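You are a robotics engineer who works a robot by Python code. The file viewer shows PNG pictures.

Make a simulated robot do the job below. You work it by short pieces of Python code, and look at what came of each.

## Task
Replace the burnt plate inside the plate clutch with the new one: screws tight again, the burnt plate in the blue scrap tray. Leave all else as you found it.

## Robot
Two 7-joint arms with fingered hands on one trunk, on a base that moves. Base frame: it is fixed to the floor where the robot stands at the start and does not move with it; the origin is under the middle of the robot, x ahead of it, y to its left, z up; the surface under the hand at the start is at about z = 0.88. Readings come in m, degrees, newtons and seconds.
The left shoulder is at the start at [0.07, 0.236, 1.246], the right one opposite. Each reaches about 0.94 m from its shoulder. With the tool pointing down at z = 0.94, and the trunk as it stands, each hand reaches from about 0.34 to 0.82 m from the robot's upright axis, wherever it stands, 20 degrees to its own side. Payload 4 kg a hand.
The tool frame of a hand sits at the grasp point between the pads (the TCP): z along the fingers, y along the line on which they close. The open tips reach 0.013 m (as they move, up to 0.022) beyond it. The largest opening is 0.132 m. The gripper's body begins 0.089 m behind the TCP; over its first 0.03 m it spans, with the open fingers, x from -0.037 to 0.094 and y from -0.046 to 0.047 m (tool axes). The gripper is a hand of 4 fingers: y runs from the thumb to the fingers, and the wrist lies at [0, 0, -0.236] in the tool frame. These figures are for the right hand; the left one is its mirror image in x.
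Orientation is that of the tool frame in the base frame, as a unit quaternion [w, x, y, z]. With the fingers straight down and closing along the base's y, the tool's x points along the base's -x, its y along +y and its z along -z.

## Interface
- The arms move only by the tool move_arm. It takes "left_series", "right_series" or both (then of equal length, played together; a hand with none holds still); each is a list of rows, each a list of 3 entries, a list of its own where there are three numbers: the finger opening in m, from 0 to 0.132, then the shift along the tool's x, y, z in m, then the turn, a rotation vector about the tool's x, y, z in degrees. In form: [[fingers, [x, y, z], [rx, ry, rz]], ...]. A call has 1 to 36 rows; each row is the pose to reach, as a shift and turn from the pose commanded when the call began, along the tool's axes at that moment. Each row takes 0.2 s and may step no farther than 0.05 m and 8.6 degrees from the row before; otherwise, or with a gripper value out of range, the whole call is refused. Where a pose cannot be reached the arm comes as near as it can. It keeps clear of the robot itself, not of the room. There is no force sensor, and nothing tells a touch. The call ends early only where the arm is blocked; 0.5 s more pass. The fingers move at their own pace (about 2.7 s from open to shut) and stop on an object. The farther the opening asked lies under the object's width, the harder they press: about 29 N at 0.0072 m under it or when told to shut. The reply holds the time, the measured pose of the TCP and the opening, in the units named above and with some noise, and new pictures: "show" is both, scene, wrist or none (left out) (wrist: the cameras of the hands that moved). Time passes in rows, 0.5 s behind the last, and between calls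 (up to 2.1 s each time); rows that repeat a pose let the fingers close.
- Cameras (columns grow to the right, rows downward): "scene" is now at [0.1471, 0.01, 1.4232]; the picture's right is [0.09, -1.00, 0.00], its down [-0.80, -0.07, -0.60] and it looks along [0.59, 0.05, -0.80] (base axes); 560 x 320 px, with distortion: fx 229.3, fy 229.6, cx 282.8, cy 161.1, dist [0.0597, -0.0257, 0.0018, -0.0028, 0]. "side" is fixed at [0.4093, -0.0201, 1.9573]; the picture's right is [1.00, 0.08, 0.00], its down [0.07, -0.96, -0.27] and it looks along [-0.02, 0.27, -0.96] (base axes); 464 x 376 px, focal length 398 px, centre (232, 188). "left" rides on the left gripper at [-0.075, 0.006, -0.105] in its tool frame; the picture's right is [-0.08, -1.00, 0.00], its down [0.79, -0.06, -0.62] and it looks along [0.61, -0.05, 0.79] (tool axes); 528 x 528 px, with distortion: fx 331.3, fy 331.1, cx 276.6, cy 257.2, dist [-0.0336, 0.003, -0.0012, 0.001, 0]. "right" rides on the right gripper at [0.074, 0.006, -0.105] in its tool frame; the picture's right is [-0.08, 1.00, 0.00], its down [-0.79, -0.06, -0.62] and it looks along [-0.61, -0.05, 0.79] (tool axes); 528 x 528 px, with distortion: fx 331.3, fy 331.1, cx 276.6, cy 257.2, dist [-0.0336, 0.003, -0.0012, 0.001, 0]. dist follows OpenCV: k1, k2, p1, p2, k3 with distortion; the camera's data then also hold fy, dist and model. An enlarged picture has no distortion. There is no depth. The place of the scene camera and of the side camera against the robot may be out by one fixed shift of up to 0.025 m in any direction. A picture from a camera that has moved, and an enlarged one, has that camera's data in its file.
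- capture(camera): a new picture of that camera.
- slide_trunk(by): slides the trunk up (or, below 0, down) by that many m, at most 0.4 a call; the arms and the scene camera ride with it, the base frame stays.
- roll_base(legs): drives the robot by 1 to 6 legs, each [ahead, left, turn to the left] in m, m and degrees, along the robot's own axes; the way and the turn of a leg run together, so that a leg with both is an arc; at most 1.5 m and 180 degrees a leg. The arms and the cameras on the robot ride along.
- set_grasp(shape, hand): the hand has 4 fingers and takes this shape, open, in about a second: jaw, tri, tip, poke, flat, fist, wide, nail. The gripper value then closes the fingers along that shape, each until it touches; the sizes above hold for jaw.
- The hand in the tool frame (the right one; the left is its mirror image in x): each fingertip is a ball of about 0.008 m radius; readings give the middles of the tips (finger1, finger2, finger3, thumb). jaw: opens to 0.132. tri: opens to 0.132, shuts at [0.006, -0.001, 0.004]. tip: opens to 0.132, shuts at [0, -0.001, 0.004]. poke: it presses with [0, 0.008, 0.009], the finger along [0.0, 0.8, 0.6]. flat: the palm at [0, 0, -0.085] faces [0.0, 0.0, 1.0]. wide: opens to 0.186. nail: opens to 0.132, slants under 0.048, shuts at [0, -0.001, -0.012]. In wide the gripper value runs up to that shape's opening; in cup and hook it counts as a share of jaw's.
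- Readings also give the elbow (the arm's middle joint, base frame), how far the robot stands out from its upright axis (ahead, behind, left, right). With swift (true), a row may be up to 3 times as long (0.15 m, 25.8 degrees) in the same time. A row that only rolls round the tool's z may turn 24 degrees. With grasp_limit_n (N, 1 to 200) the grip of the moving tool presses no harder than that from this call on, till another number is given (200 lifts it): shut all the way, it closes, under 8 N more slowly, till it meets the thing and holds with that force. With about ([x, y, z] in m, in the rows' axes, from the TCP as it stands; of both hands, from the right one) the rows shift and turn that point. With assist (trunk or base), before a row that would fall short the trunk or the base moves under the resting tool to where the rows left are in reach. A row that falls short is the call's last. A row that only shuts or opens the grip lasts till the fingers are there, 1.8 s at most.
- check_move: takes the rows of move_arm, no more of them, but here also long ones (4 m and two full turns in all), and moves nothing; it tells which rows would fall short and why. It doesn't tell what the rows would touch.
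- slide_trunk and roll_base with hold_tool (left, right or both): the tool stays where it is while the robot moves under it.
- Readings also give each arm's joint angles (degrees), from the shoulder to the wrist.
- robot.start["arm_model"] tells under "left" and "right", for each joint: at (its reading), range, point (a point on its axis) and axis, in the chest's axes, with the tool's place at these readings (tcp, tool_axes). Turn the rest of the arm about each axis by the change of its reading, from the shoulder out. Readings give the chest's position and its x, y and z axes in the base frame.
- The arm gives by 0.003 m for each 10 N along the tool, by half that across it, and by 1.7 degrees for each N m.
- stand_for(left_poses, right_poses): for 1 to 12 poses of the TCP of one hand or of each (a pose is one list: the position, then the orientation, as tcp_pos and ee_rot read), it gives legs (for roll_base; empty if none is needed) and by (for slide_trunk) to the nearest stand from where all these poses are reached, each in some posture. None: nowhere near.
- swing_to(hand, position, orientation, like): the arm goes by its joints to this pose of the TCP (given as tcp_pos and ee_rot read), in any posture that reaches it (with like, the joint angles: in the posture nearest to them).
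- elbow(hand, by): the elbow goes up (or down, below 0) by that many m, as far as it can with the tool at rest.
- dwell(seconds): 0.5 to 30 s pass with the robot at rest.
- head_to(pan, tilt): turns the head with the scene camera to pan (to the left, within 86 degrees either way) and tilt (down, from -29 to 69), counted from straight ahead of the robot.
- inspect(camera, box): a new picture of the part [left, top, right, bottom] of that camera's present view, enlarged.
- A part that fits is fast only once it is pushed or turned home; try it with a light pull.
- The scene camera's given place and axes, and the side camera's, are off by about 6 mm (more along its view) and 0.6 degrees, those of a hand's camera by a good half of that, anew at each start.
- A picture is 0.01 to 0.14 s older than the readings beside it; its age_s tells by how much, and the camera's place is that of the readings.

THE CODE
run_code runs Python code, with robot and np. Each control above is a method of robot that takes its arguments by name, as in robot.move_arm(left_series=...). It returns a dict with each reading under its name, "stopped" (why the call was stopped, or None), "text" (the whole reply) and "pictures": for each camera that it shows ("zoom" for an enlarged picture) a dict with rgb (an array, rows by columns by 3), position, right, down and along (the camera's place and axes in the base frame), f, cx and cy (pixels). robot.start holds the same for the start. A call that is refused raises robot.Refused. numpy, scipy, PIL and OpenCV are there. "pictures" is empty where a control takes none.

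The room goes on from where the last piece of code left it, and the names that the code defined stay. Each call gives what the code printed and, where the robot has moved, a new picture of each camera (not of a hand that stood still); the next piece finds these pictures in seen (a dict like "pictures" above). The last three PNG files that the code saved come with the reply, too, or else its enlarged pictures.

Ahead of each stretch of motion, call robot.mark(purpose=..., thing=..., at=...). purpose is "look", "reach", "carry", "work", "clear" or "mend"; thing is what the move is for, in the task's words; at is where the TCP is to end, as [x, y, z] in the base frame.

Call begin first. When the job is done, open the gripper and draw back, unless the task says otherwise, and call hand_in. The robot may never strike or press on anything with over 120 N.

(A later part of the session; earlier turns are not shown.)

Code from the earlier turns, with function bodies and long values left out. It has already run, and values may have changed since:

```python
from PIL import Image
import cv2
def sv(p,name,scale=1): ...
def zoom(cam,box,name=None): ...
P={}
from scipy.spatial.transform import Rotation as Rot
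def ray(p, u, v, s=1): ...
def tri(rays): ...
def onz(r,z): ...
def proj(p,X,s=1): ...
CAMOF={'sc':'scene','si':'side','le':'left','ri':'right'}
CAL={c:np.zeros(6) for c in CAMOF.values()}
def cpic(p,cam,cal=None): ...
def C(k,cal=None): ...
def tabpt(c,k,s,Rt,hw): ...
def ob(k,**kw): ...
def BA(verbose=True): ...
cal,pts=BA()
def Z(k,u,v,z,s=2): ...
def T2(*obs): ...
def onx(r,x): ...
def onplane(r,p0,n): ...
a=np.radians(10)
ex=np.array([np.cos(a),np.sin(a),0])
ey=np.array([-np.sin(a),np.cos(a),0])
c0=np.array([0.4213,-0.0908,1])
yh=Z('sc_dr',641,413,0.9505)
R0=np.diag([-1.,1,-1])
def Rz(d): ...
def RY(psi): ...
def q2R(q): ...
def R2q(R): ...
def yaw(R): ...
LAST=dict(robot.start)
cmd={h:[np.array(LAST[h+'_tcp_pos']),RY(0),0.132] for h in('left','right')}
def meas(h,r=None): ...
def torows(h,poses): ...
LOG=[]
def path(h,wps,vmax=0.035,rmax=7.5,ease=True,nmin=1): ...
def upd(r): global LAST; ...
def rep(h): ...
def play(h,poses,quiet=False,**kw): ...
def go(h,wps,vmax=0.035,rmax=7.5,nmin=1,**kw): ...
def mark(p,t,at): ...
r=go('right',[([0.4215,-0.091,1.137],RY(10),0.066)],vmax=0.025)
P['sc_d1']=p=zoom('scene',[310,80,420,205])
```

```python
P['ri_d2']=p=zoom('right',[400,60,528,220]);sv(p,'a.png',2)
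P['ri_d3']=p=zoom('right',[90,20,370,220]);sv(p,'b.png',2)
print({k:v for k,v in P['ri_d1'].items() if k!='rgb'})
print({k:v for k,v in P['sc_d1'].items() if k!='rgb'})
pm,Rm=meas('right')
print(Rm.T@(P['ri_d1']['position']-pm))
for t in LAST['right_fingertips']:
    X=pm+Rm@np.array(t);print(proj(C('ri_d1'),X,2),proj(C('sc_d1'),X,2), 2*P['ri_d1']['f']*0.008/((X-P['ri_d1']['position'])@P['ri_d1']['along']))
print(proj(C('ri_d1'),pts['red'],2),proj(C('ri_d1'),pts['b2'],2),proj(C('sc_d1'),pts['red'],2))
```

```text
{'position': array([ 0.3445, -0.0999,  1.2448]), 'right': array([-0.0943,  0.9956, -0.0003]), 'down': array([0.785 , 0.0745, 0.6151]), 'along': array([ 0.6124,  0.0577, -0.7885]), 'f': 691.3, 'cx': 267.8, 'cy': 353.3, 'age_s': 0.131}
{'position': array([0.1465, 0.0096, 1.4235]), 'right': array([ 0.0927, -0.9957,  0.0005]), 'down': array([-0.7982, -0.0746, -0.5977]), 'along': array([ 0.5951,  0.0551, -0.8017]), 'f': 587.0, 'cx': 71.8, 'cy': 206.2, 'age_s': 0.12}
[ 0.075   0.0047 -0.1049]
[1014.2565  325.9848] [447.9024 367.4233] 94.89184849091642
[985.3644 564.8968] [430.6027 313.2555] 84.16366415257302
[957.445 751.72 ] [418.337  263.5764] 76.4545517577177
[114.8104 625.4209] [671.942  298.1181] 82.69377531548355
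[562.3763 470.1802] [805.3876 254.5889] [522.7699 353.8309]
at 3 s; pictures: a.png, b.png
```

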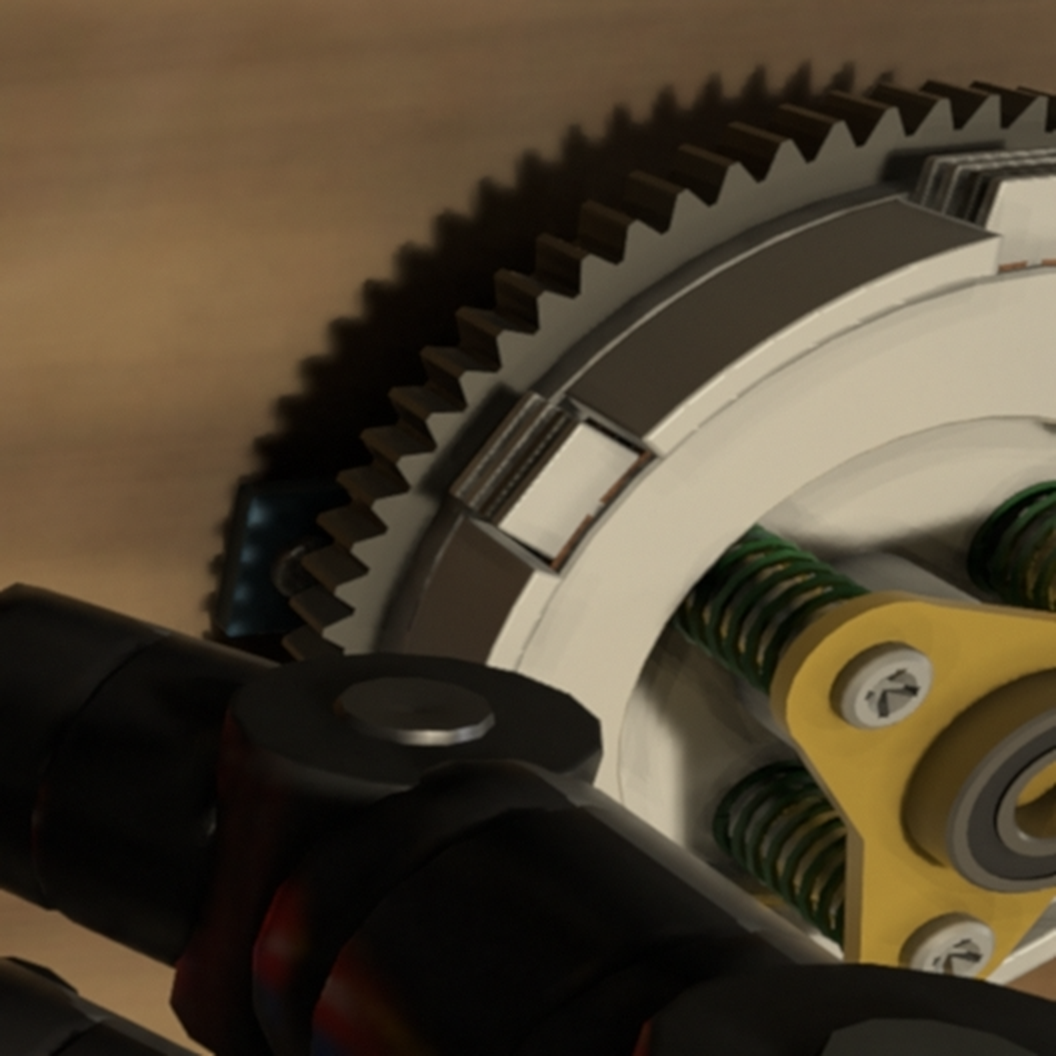

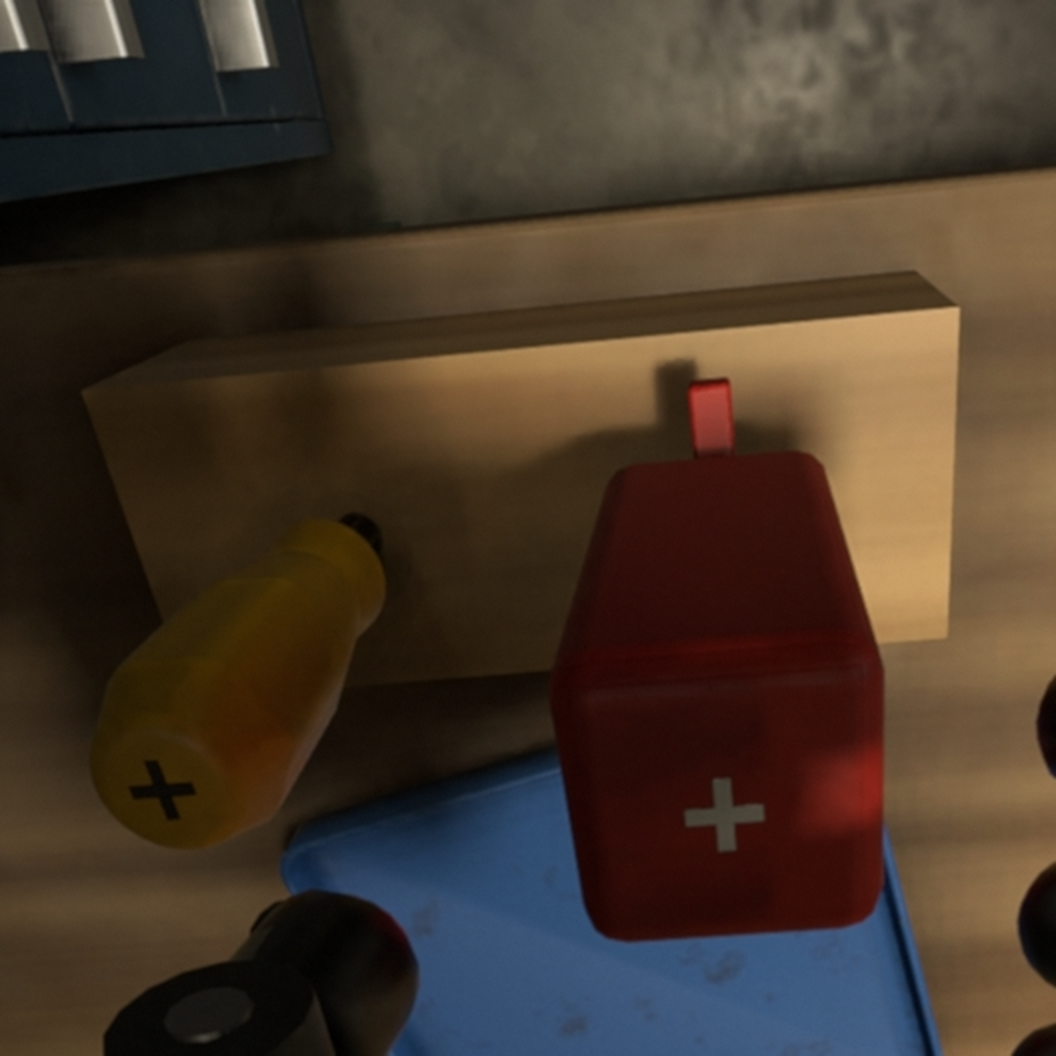

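```python
print({k:v for k,v in seen['right'].items() if k!='rgb'})
ob('ri_d1',red=(555,446),b2=(808,246))
ob('ri_d2',S2=(893,689),T4m=(580,421),T4p=(499,526),T3p=(1001,181))
ob('ri_d3',b1=(959,307),b2=(947,637),b3=(82,392),yel=(162,790),b1b=(915,271))
ob('sc_dr',b3=(849,506),yel=(804,157))
ob('sc_tr',b1b=(266,590))
cal,pts=BA()
CAL.update(cal)
pm,Rm=meas('right')
print('red in tool',Rm.T@(pts['red']-pm))
```

```text
{'position': array([ 0.3445, -0.0999,  1.2448]), 'right': array([-0.0943,  0.9956, -0.0003]), 'down': array([0.785 , 0.0745, 0.6151]), 'along': array([ 0.6124,  0.0577, -0.7885]), 'f': 331.3, 'cx': 276.6, 'cy': 257.2, 'fy': 331.1, 'dist': array([-0.0336,  0.003 , -0.0012,  0.001 ,  0.    ]), 'model': 'radial', 'age_s': 0.131}
rms 1.0824896272121076
('si_cl', 'T4m', 326, 583) [-0.079  -4.0761]
('le_cl', 'T1p', 421, 473) [4.2479 1.7208]
scene [-11.5817  -1.2505 -21.0769] [-0.5788 -0.0839  0.014 ]
side [ -2.6629 -10.1256  -3.7823] [-0.1213 -0.1665  0.1903]
left [-0.1956 -0.0835  3.42  ] [-0.1604 -0.137   0.1337]
right [-1.0185  1.8463 -0.4512] [ 0.1312 -0.4072 -0.0437]
N [0.6219 0.1986 0.8935 1.7477] 100.13858120776658 T [0.4421 0.135  0.9458 0.1739] 9.965726995880152 g [0.065  0.0076] S [0.4419 0.1349 0.9826 0.1682 0.027 ] 9.635364714225961
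b1 [ 0.3757 -0.0468  0.9483]
b1b [ 0.3757 -0.0476  0.8815]
b2 [ 0.4448 -0.0347  0.9482]
b3 [ 0.409  -0.2343  0.9483]
r1 [0.5749 0.251  0.8904]
r2 [0.584  0.2527 0.8904]
r3 [0.5956 0.1327 0.892 ]
r4 [0.6049 0.1349 0.8914]
red [ 0.4178 -0.093   1.105 ]
sh [0.5611 0.2947 0.8797]
tc [ 0.8095 -0.3286  0.8754]
yel [ 0.4368 -0.1775  1.0752]
red in tool [ 0.0016 -0.0007  0.0349]
at 3 s; pictures: none, as the robot has not moved
```

```python
def campose(h,p):
    """TCP pose as implied by a hand picture's camera data"""
    pm,Rm=meas(h)
    off=np.array([0.074 if h=='right' else -0.075,0.006,-0.105])
    return p['position']-Rm@off
c=cmd['right']
tgt=c[0]+c[1]@np.array([0.0012,0.0,0.097])
ps=path('right',[(tgt,c[1],0.060)],vmax=0.03)
r=play('right',ps)
P['ri_d4']=p=zoom('right',[140,90,420,370]);sv(p,'a.png',2)
P['sc_d4']=p=zoom('scene',[310,100,420,205]);sv(p,'b.png',2)
print(campose('right',P['ri_d4']))
```

```text
right t 4.0 pos [ 0.4196 -0.0921  1.0403] yaw 9.8 err mm [-0.7182 -0.8916  0.3   ] rot err [-0.23 -0.02 -0.24] gap 0.06 stopped None
   tips [[0.0225, 0.0374, 0.0041], [-0.0001, 0.0378, 0.005], [-0.0231, 0.0381, 0.0052], [-0.0001, -0.0397, 0.0044]] j [130.6, 24.8, -116.1, 123.9, -63.4, 25.9, 86.9] chest [0.0048, 0.0005, 1.2451]
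[ 0.418  -0.094   1.0407]
at 4 s; pictures: scene, right, side, a.png, b.png
```

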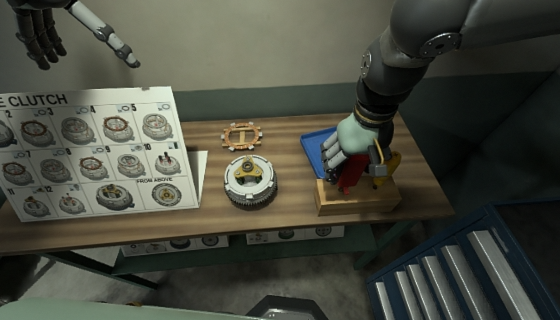

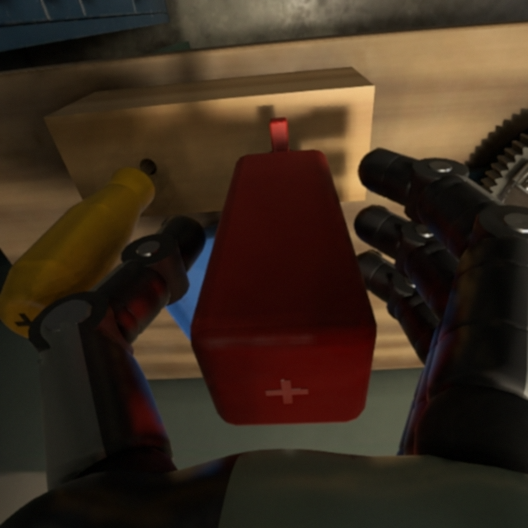

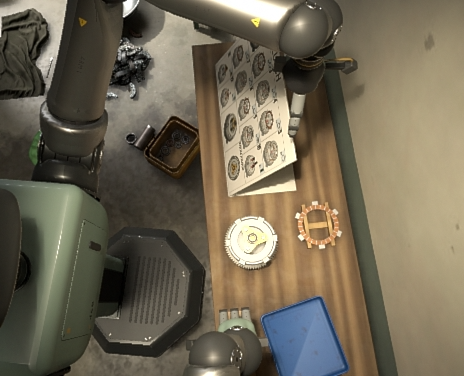

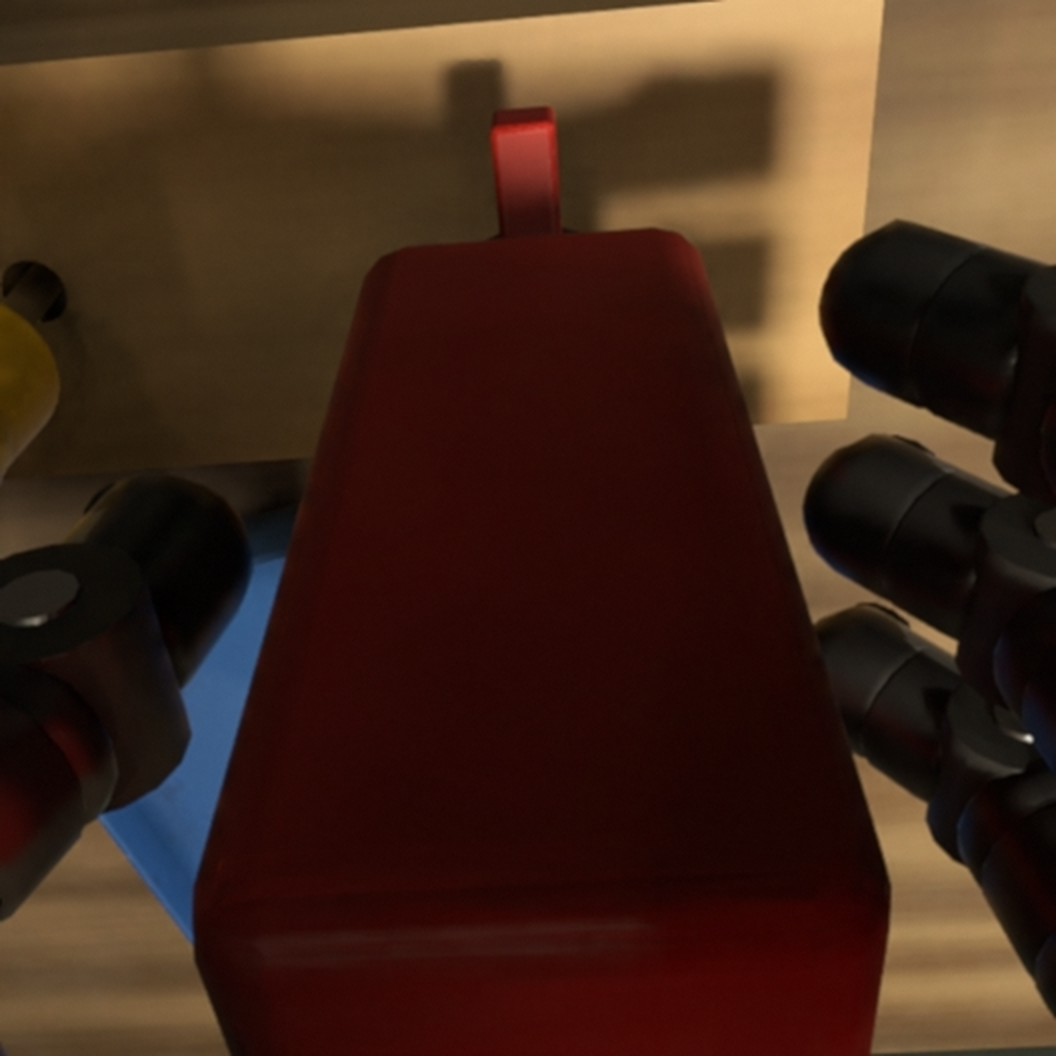

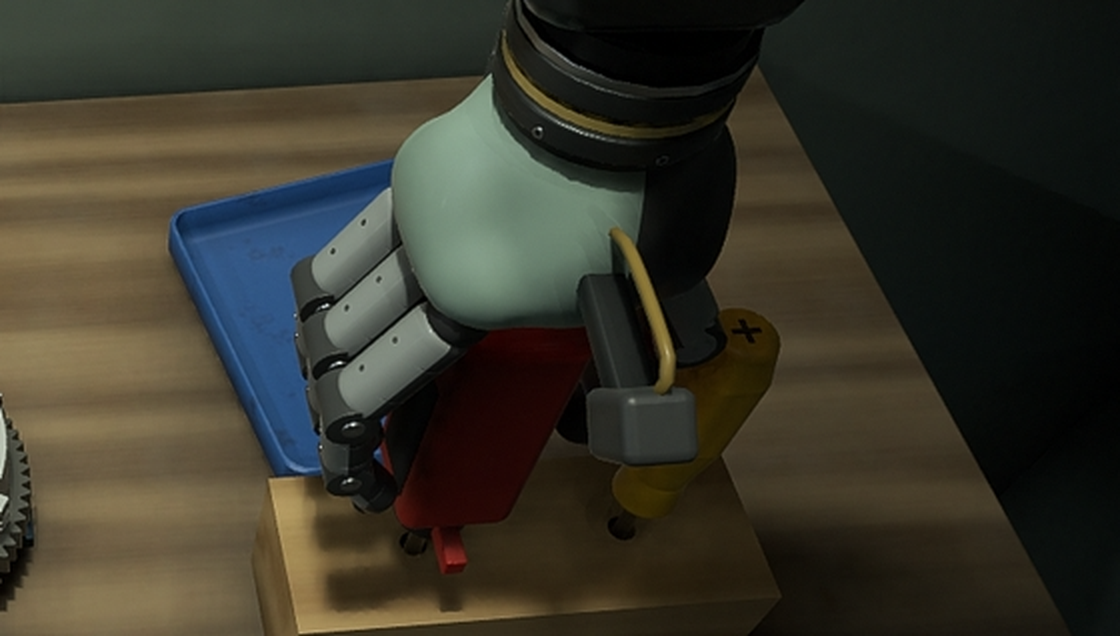

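```python
c=cmd['right']
DRV_HOME=[c[0].copy(),c[1].copy()]
r=play('right',[(c[0],c[1],0.0)])
P['ri_d5']=p=zoom('right',[140,90,420,440]);sv(p,'a.png',2)
P['sc_d5']=p=zoom('scene',[310,130,390,205]);sv(p,'b.png',2)
print(campose('right',P['ri_d5']))
```

```text
right t 5.5 pos [ 0.4198 -0.092   1.0404] yaw 9.8 err mm [-0.5182 -0.7916  0.4   ] rot err [-0.11 -0.01 -0.24] gap 0.0356 stopped None
   tips [[0.0234, 0.0251, 0.0046], [-0.0004, 0.027, 0.0052], [-0.0225, 0.0238, 0.0052], [-0.0002, -0.0273, 0.0031]] j [130.5, 24.9, -116.1, 123.9, -63.3, 25.9, 86.9] chest [0.0047, 0.0006, 1.2451]
[ 0.4182 -0.0938  1.0406]
at 6 s; pictures: scene, right, side, a.png, b.png
```

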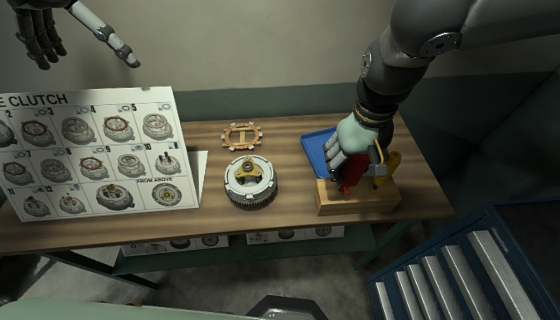

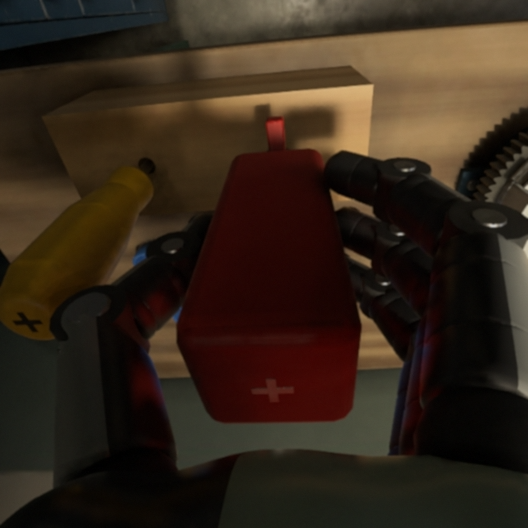

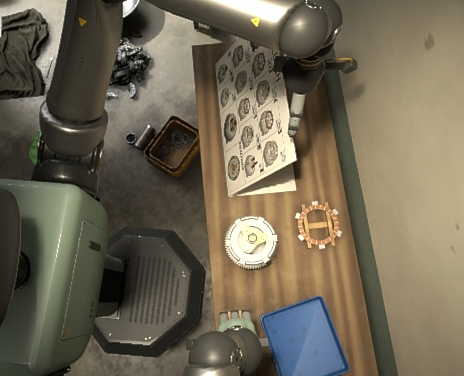

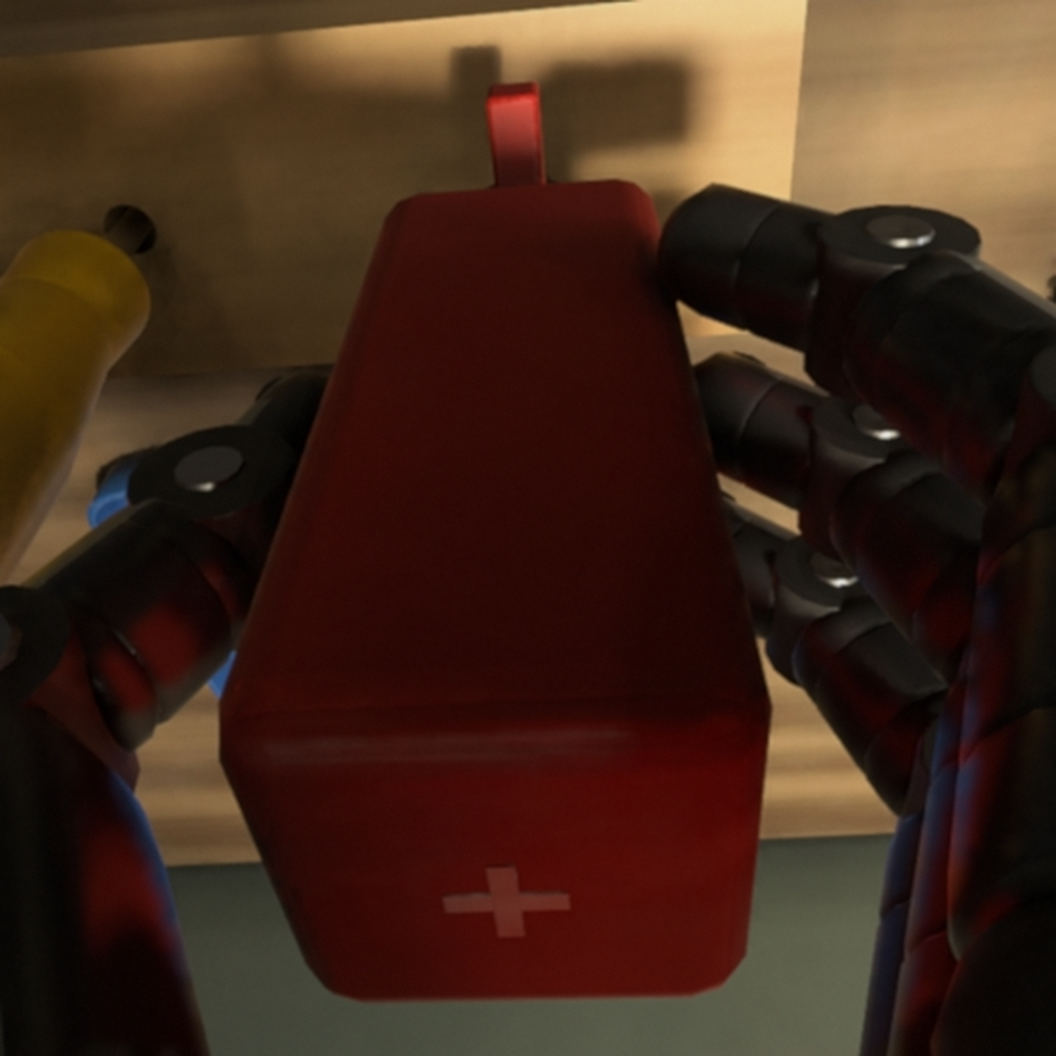

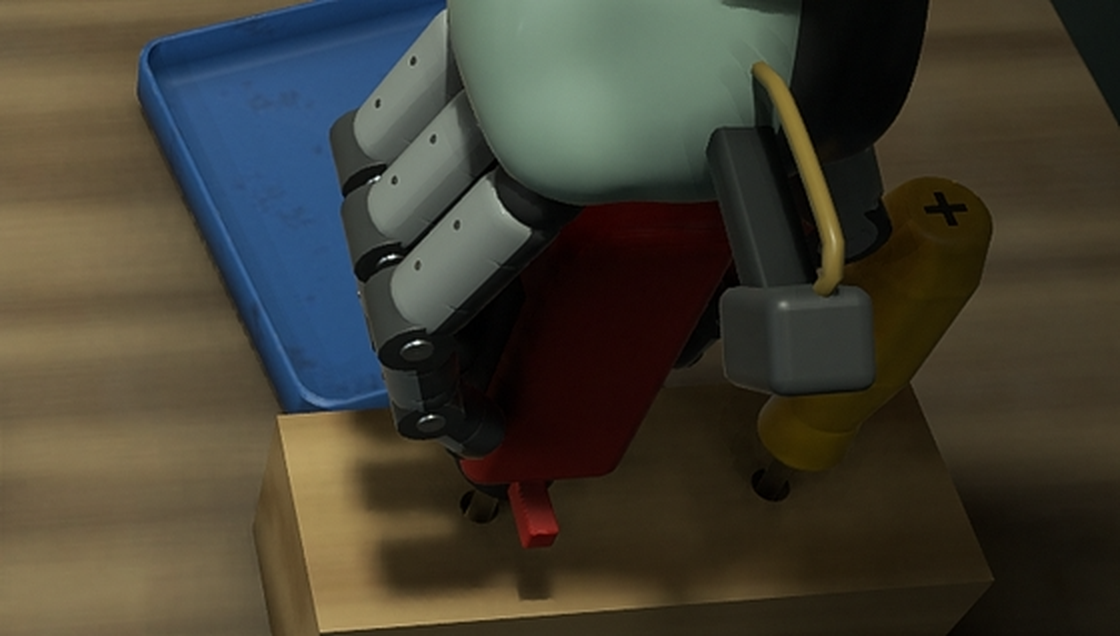

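```python
c=cmd['right']
S=[pts[f'S{k}'] for k in range(3)];print(S)
mark('carry','red screwdriver to the first screw',[S[1][0],S[1][1],1.16])
p0=c[0].copy()
ps=path('right',[(p0+[0,0,0.075],c[1],0),(p0+[0,0.015,0.105],c[1],0),(p0+[0,0.06,0.122],c[1],0),([S[1][0]+0.002,S[1][1]+0.002,1.162],c[1],0)],vmax=0.03)
r=play('right',ps)
P['ri_e1']=p=zoom('right',[200,60,350,230]);sv(p,'a.png',2)
P['sc_e1']=p=zoom('scene',[200,115,290,195]);sv(p,'b.png',2)
P['le_e1']=p=zoom('left',[410,100,528,230]);sv(p,'c.png',2)
print(campose('right',P['ri_e1']))
```

```text
[array([0.4685, 0.1395, 0.9826]), array([0.4247, 0.1557, 0.9826]), array([0.4326, 0.1097, 0.9826])]
right t 8.6 pos [0.425  0.156  1.1613] yaw 9.9 err mm [-1.7413 -1.7037 -0.7   ] rot err [-0.23 -0.02 -0.13] gap 0.035 stopped None
   tips [[0.0234, 0.0251, 0.0046], [-0.0004, 0.027, 0.0052], [-0.0225, 0.0238, 0.0052], [0.0004, -0.0272, 0.0033]] j [139.5, -13.6, -106.8, 80.9, -67.5, 51.6, 88.0] chest [0.0036, 0.0028, 1.2445]
[0.4248 0.1553 1.1615]
at 9 s; pictures: scene, right, side, a.png, b.png, c.png
```

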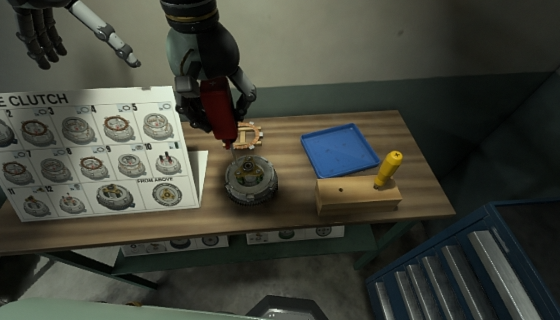

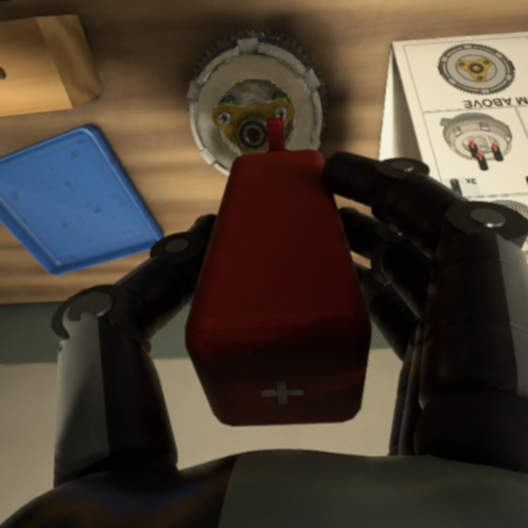

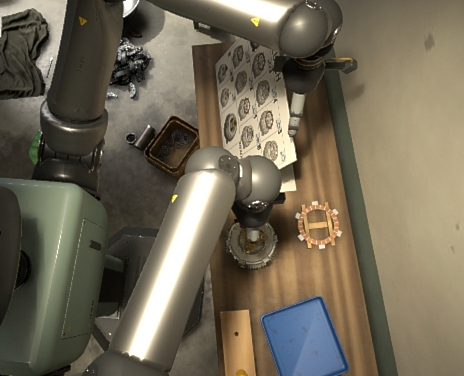

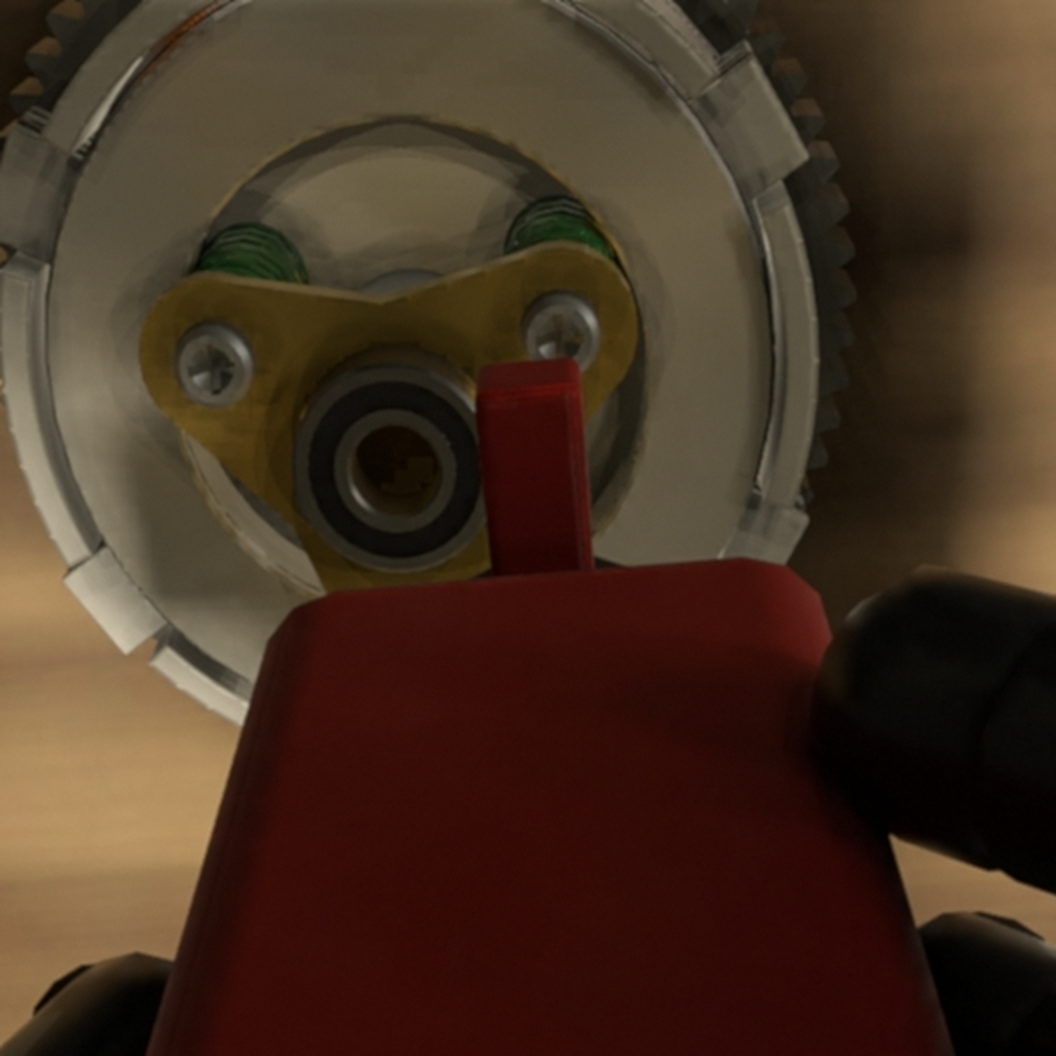

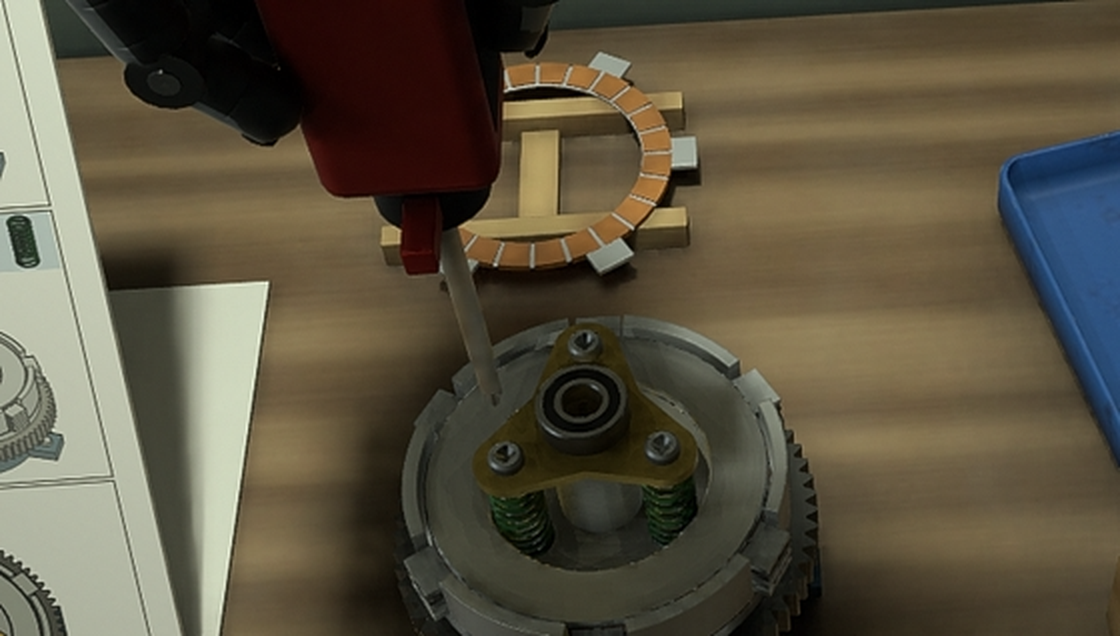

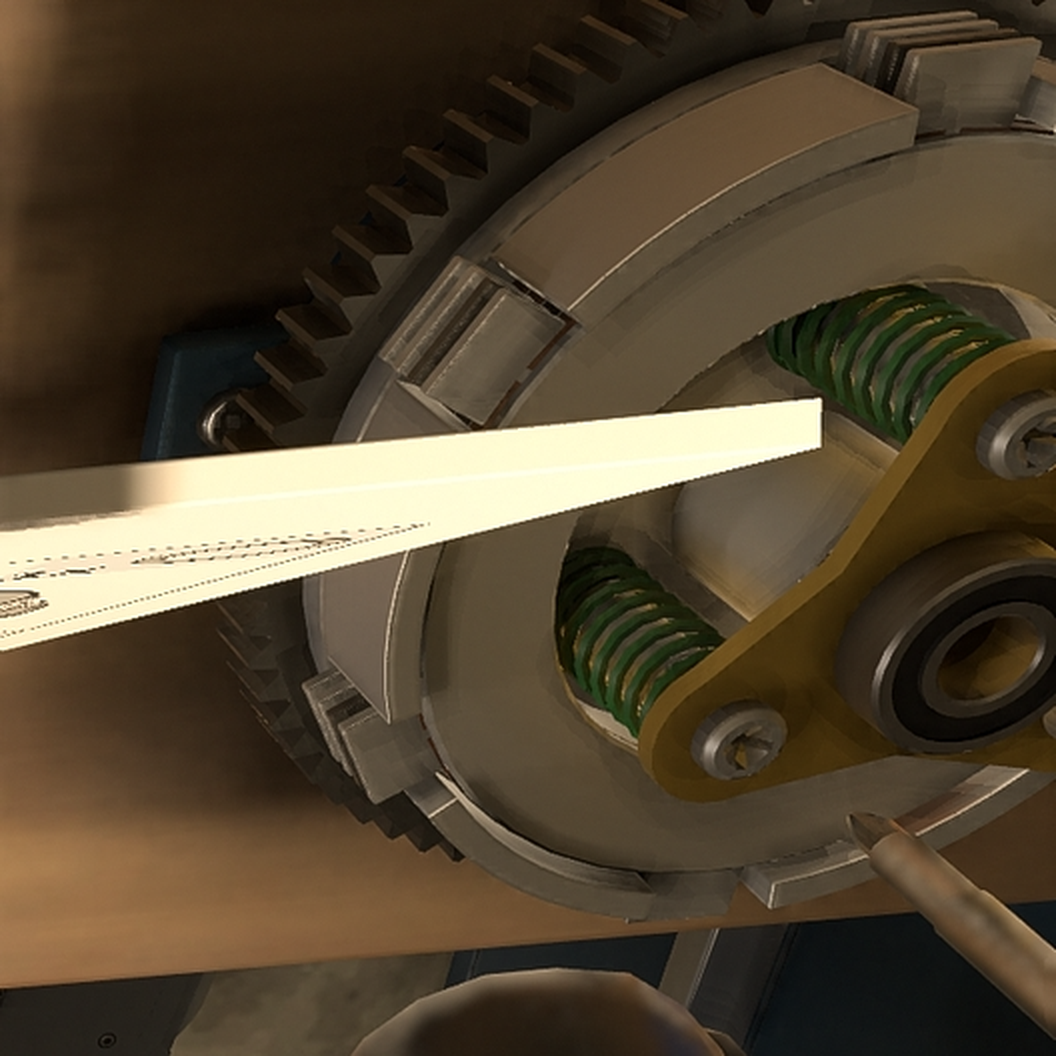

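```python
SIZE={'scene':(560,320),'side':(464,376),'left':(528,528),'right':(528,528)}
def rawproj(cam,X):
    p=robot.capture(camera=cam)['pictures'][cam];q=cpic(p,cam)
    d=np.asarray(X)-q['position'];x=d@q['right']/(d@q['along']);y=d@q['down']/(d@q['along'])
    k1,k2,p1,p2,k3=p.get('dist',np.zeros(5));r2=x*x+y*y;f=1+k1*r2+k2*r2*r2
    xd=x*f+2*p1*x*y+p2*(r2+2*x*x);yd=y*f+p1*(r2+2*y*y)+2*p2*x*y
    return p['cx']+p['f']*xd,p['cy']+p.get('fy',p['f'])*yd
def zat(key,X,w,name=None,gam=0.7,s=2):
    cam=CAMOF[key[:2]];u,v=rawproj(cam,X);W,H=SIZE[cam];h=w*H/W
    l=float(np.clip(u-w/2,0,W-w));t=float(np.clip(v-h/2,0,H-h))
    p=zoom(cam,[l,t,l+w,t+h]);P[key]=p
    p['tcp']={hh:meas(hh) for hh in('left','right')}
    if name: show(key,name,gam,s)
    return p
def show(key,name,gam=0.7,s=2,marks=None):
    p=P[key];im=(255*(p['rgb']/255.)**gam).astype(np.uint8)
    im=np.array(Image.fromarray(im).resize((im.shape[1]*s,im.shape[0]*s),Image.LANCZOS))
    if marks is not None:
        for X in marks:
            u,v=proj(C(key),X,s);cv2.circle(im,(int(round(u*16)),int(round(v*16))),32,(255,0,255),-1,cv2.LINE_AA,4)
    Image.fromarray(im).save(name)
tip=T2(('sc_e1',496,405),('le_e1',849,817));print(tip)
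print(T2(('sc_e1',505,455),('le_e1',748,745)))
mid=(tip[0]+S[1])/2
zat('sc_e2',mid,42,'a.png');zat('le_e2',mid,64,'b.png')
zat('sc_e3',tip[0]+[0,0,0.09],60,'c.png',gam=0.5)
```

```text
(array([0.4265, 0.1548, 1.0056]), array([0.0002, 0.0002]))
(array([0.4247, 0.1551, 0.9824]), array([0.0002, 0.0002]))
at 9 s; pictures: a.png, b.png, c.png
```

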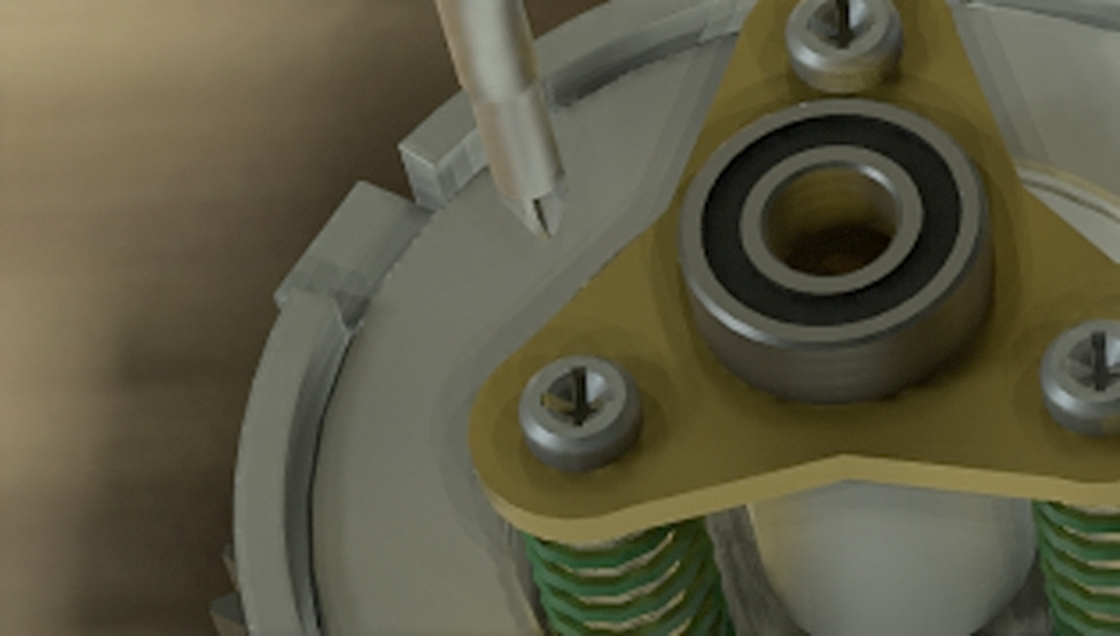

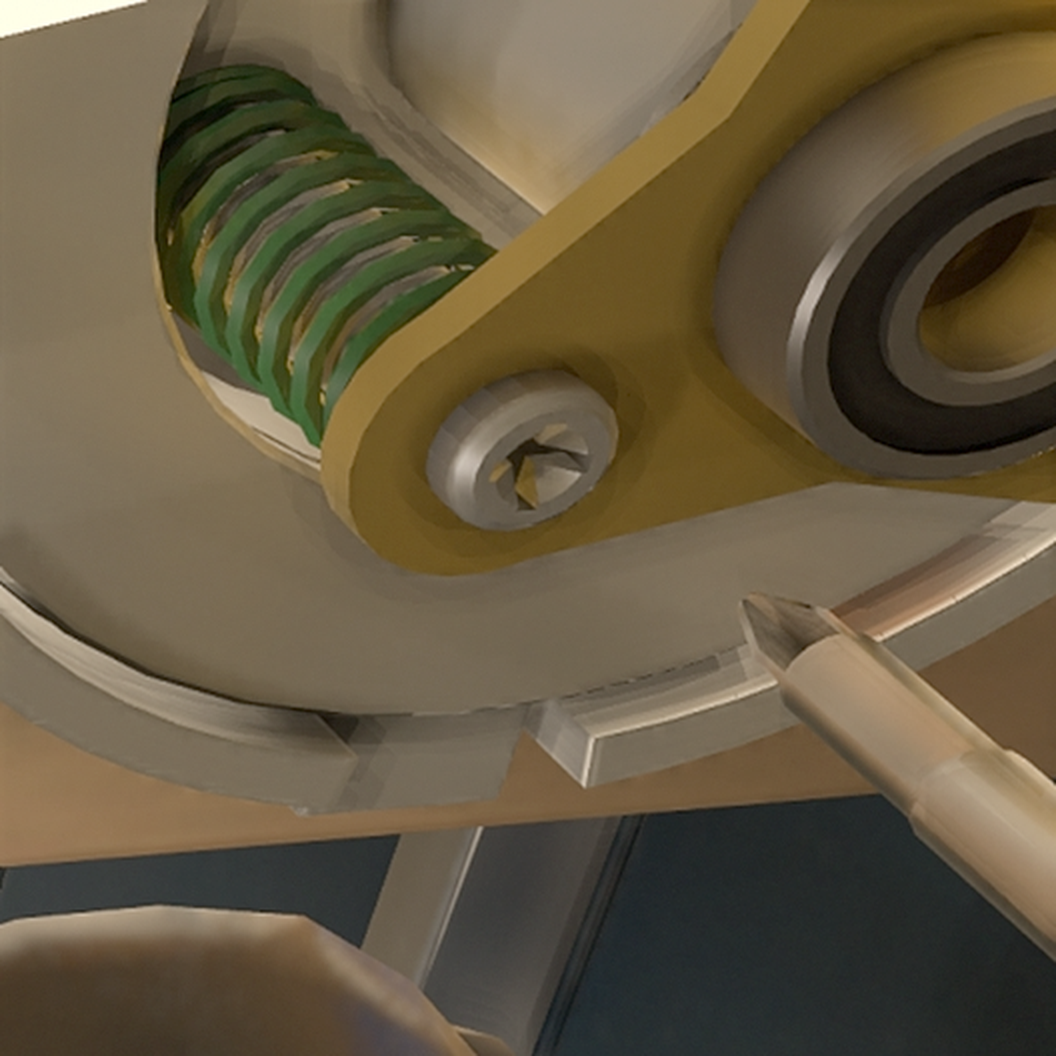

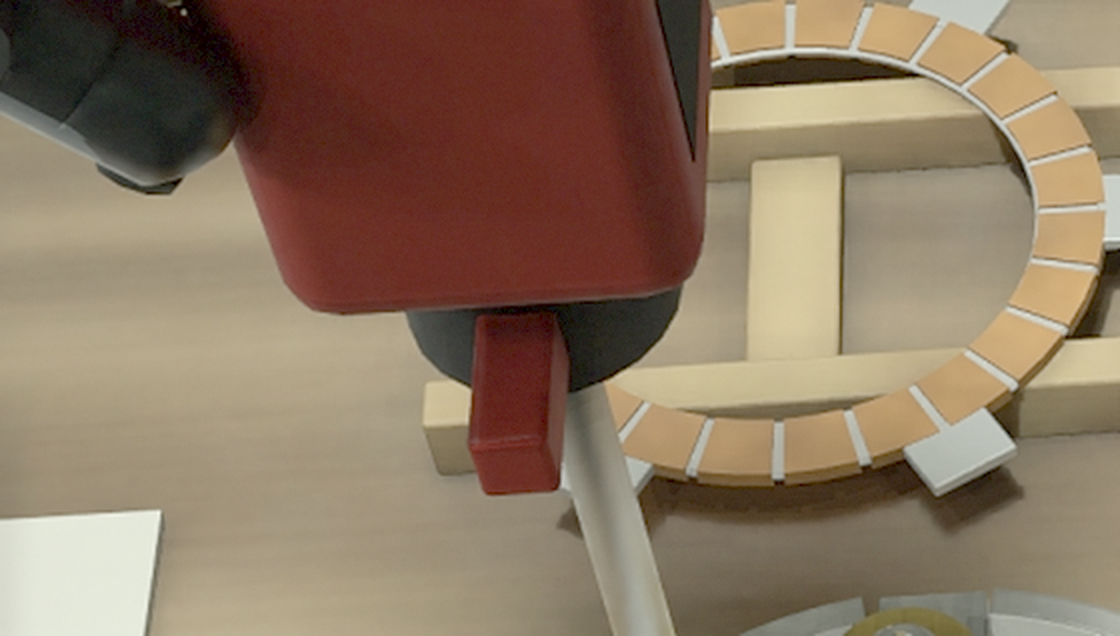

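```python
tip=T2(('sc_e2',546,236),('le_e2',748,601));sc=T2(('sc_e2',576,396),('le_e2',539,460));print(tip,sc,sc[0]-tip[0])
pm,Rm=meas('right');print('tip in tool',Rm.T@(tip[0]-pm))
d=sc[0]-tip[0]
c=cmd['right']
mark('work','seat the bit in the first screw',pm+d)
r=go('right',[(c[0]+d+[0,0,0.003],c[1],0)],vmax=0.01)
zat('sc_e4',sc[0],42,'a.png');zat('le_e4',sc[0],56,'b.png')
```

```text
(array([0.4265, 0.1546, 1.0055]), array([0.0001, 0.0001])) (array([0.4249, 0.1553, 0.9826]), array([0.0001, 0.0001])) [-0.0017  0.0007 -0.0229]
tip in tool [-0.0013 -0.001   0.1558]
right t 9.7 pos [0.4241 0.1575 1.1428] yaw 9.8 err mm [-0.9817 -0.8544  0.7273] rot err [-0.23 -0.02 -0.24] gap 0.035 stopped None
   tips [[0.0234, 0.0251, 0.0046], [-0.0004, 0.027, 0.0052], [-0.0225, 0.0238, 0.0052], [0.0004, -0.0272, 0.0033]] j [137.0, -13.4, -106.3, 82.7, -66.7, 48.5, 89.8] chest [0.0037, 0.0029, 1.2445]
at 10 s; pictures: scene, right, side, a.png, b.png
```

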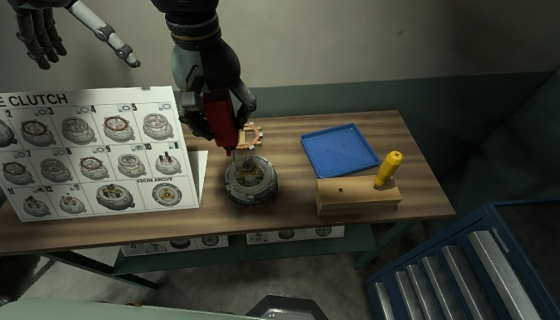

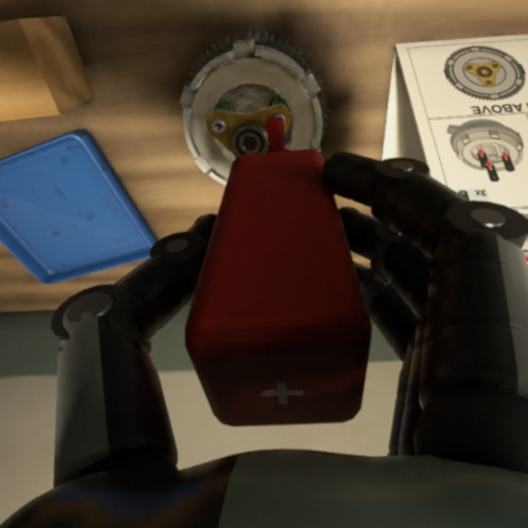

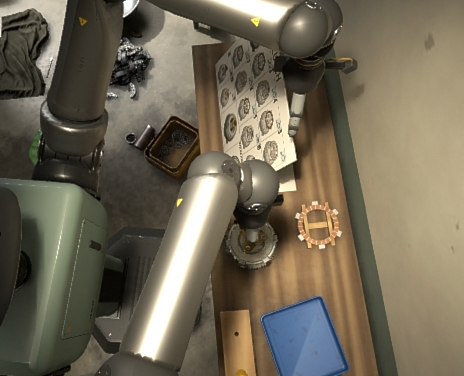

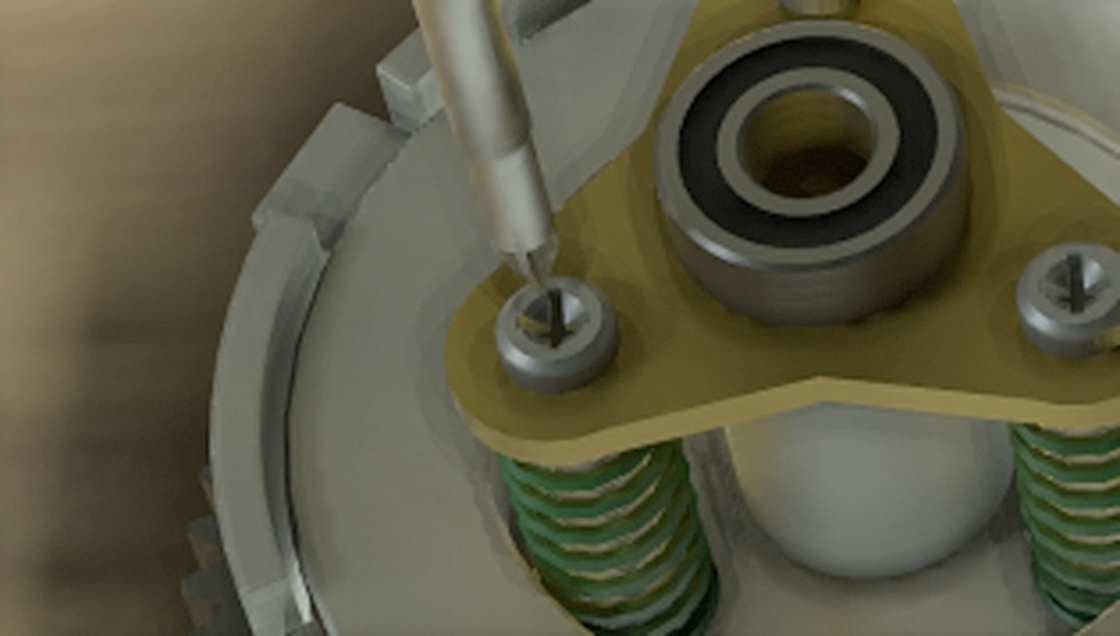

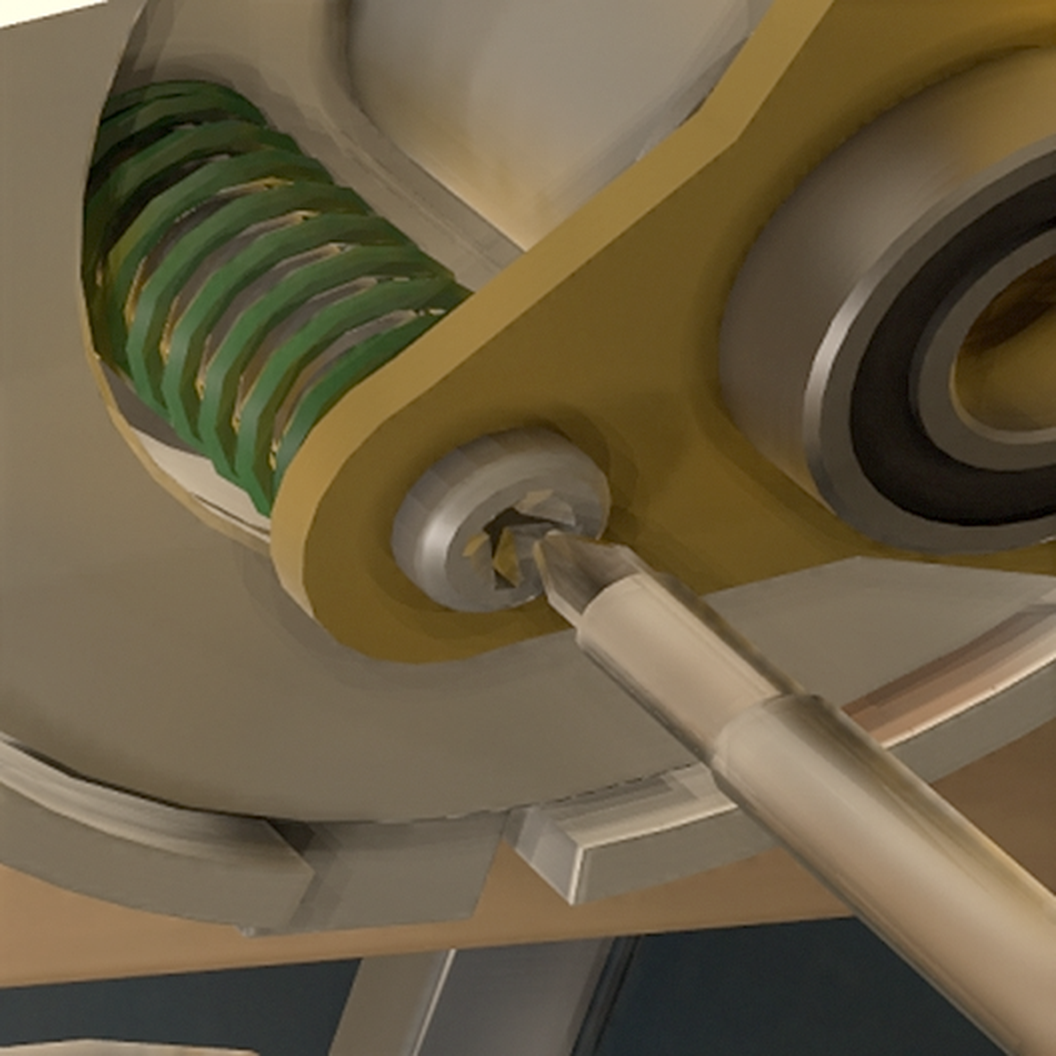

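```python
tip=T2(('sc_e4',540,286),('le_e4',545,540));sc=T2(('sc_e4',553,317),('le_e4',519,531));print(tip,sc,sc[0]-tip[0])
pm,Rm=meas('right');print('tip in tool',Rm.T@(tip[0]-pm),'from cmd',tip[0]-cmd['right'][0])
d=sc[0]-tip[0];c=cmd['right']
r=go('right',[(c[0]+d+[0,0,0.001],c[1],0),(c[0]+d+[0,0,-0.0045],c[1],0)],vmax=0.004)
zat('sc_e5',sc[0]+[0,0,0.04],80,'a.png');zat('le_e5',sc[0],56,'b.png')
```

```text
(array([0.4259, 0.1565, 0.986 ]), array([0.0001, 0.0001])) (array([0.4249, 0.1557, 0.9826]), array([0., 0.])) [-0.0011 -0.0008 -0.0034]
tip in tool [-0.0017 -0.0006  0.1568] from cmd [ 0.0008 -0.0018 -0.1561]
right t 10.7 pos [0.4234 0.1576 1.1355] yaw 9.8 err mm [-0.625   0.0798  1.3093] rot err [-0.11 -0.01 -0.24] gap 0.035 stopped None
   tips [[0.0234, 0.0251, 0.0046], [-0.0004, 0.027, 0.0052], [-0.0225, 0.0238, 0.0052], [0.0004, -0.0272, 0.0033]] j [136.2, -13.1, -106.1, 83.5, -66.5, 47.4, 90.4] chest [0.0034, 0.0028, 1.2446]
at 11 s; pictures: scene, right, side, a.png, b.png
```

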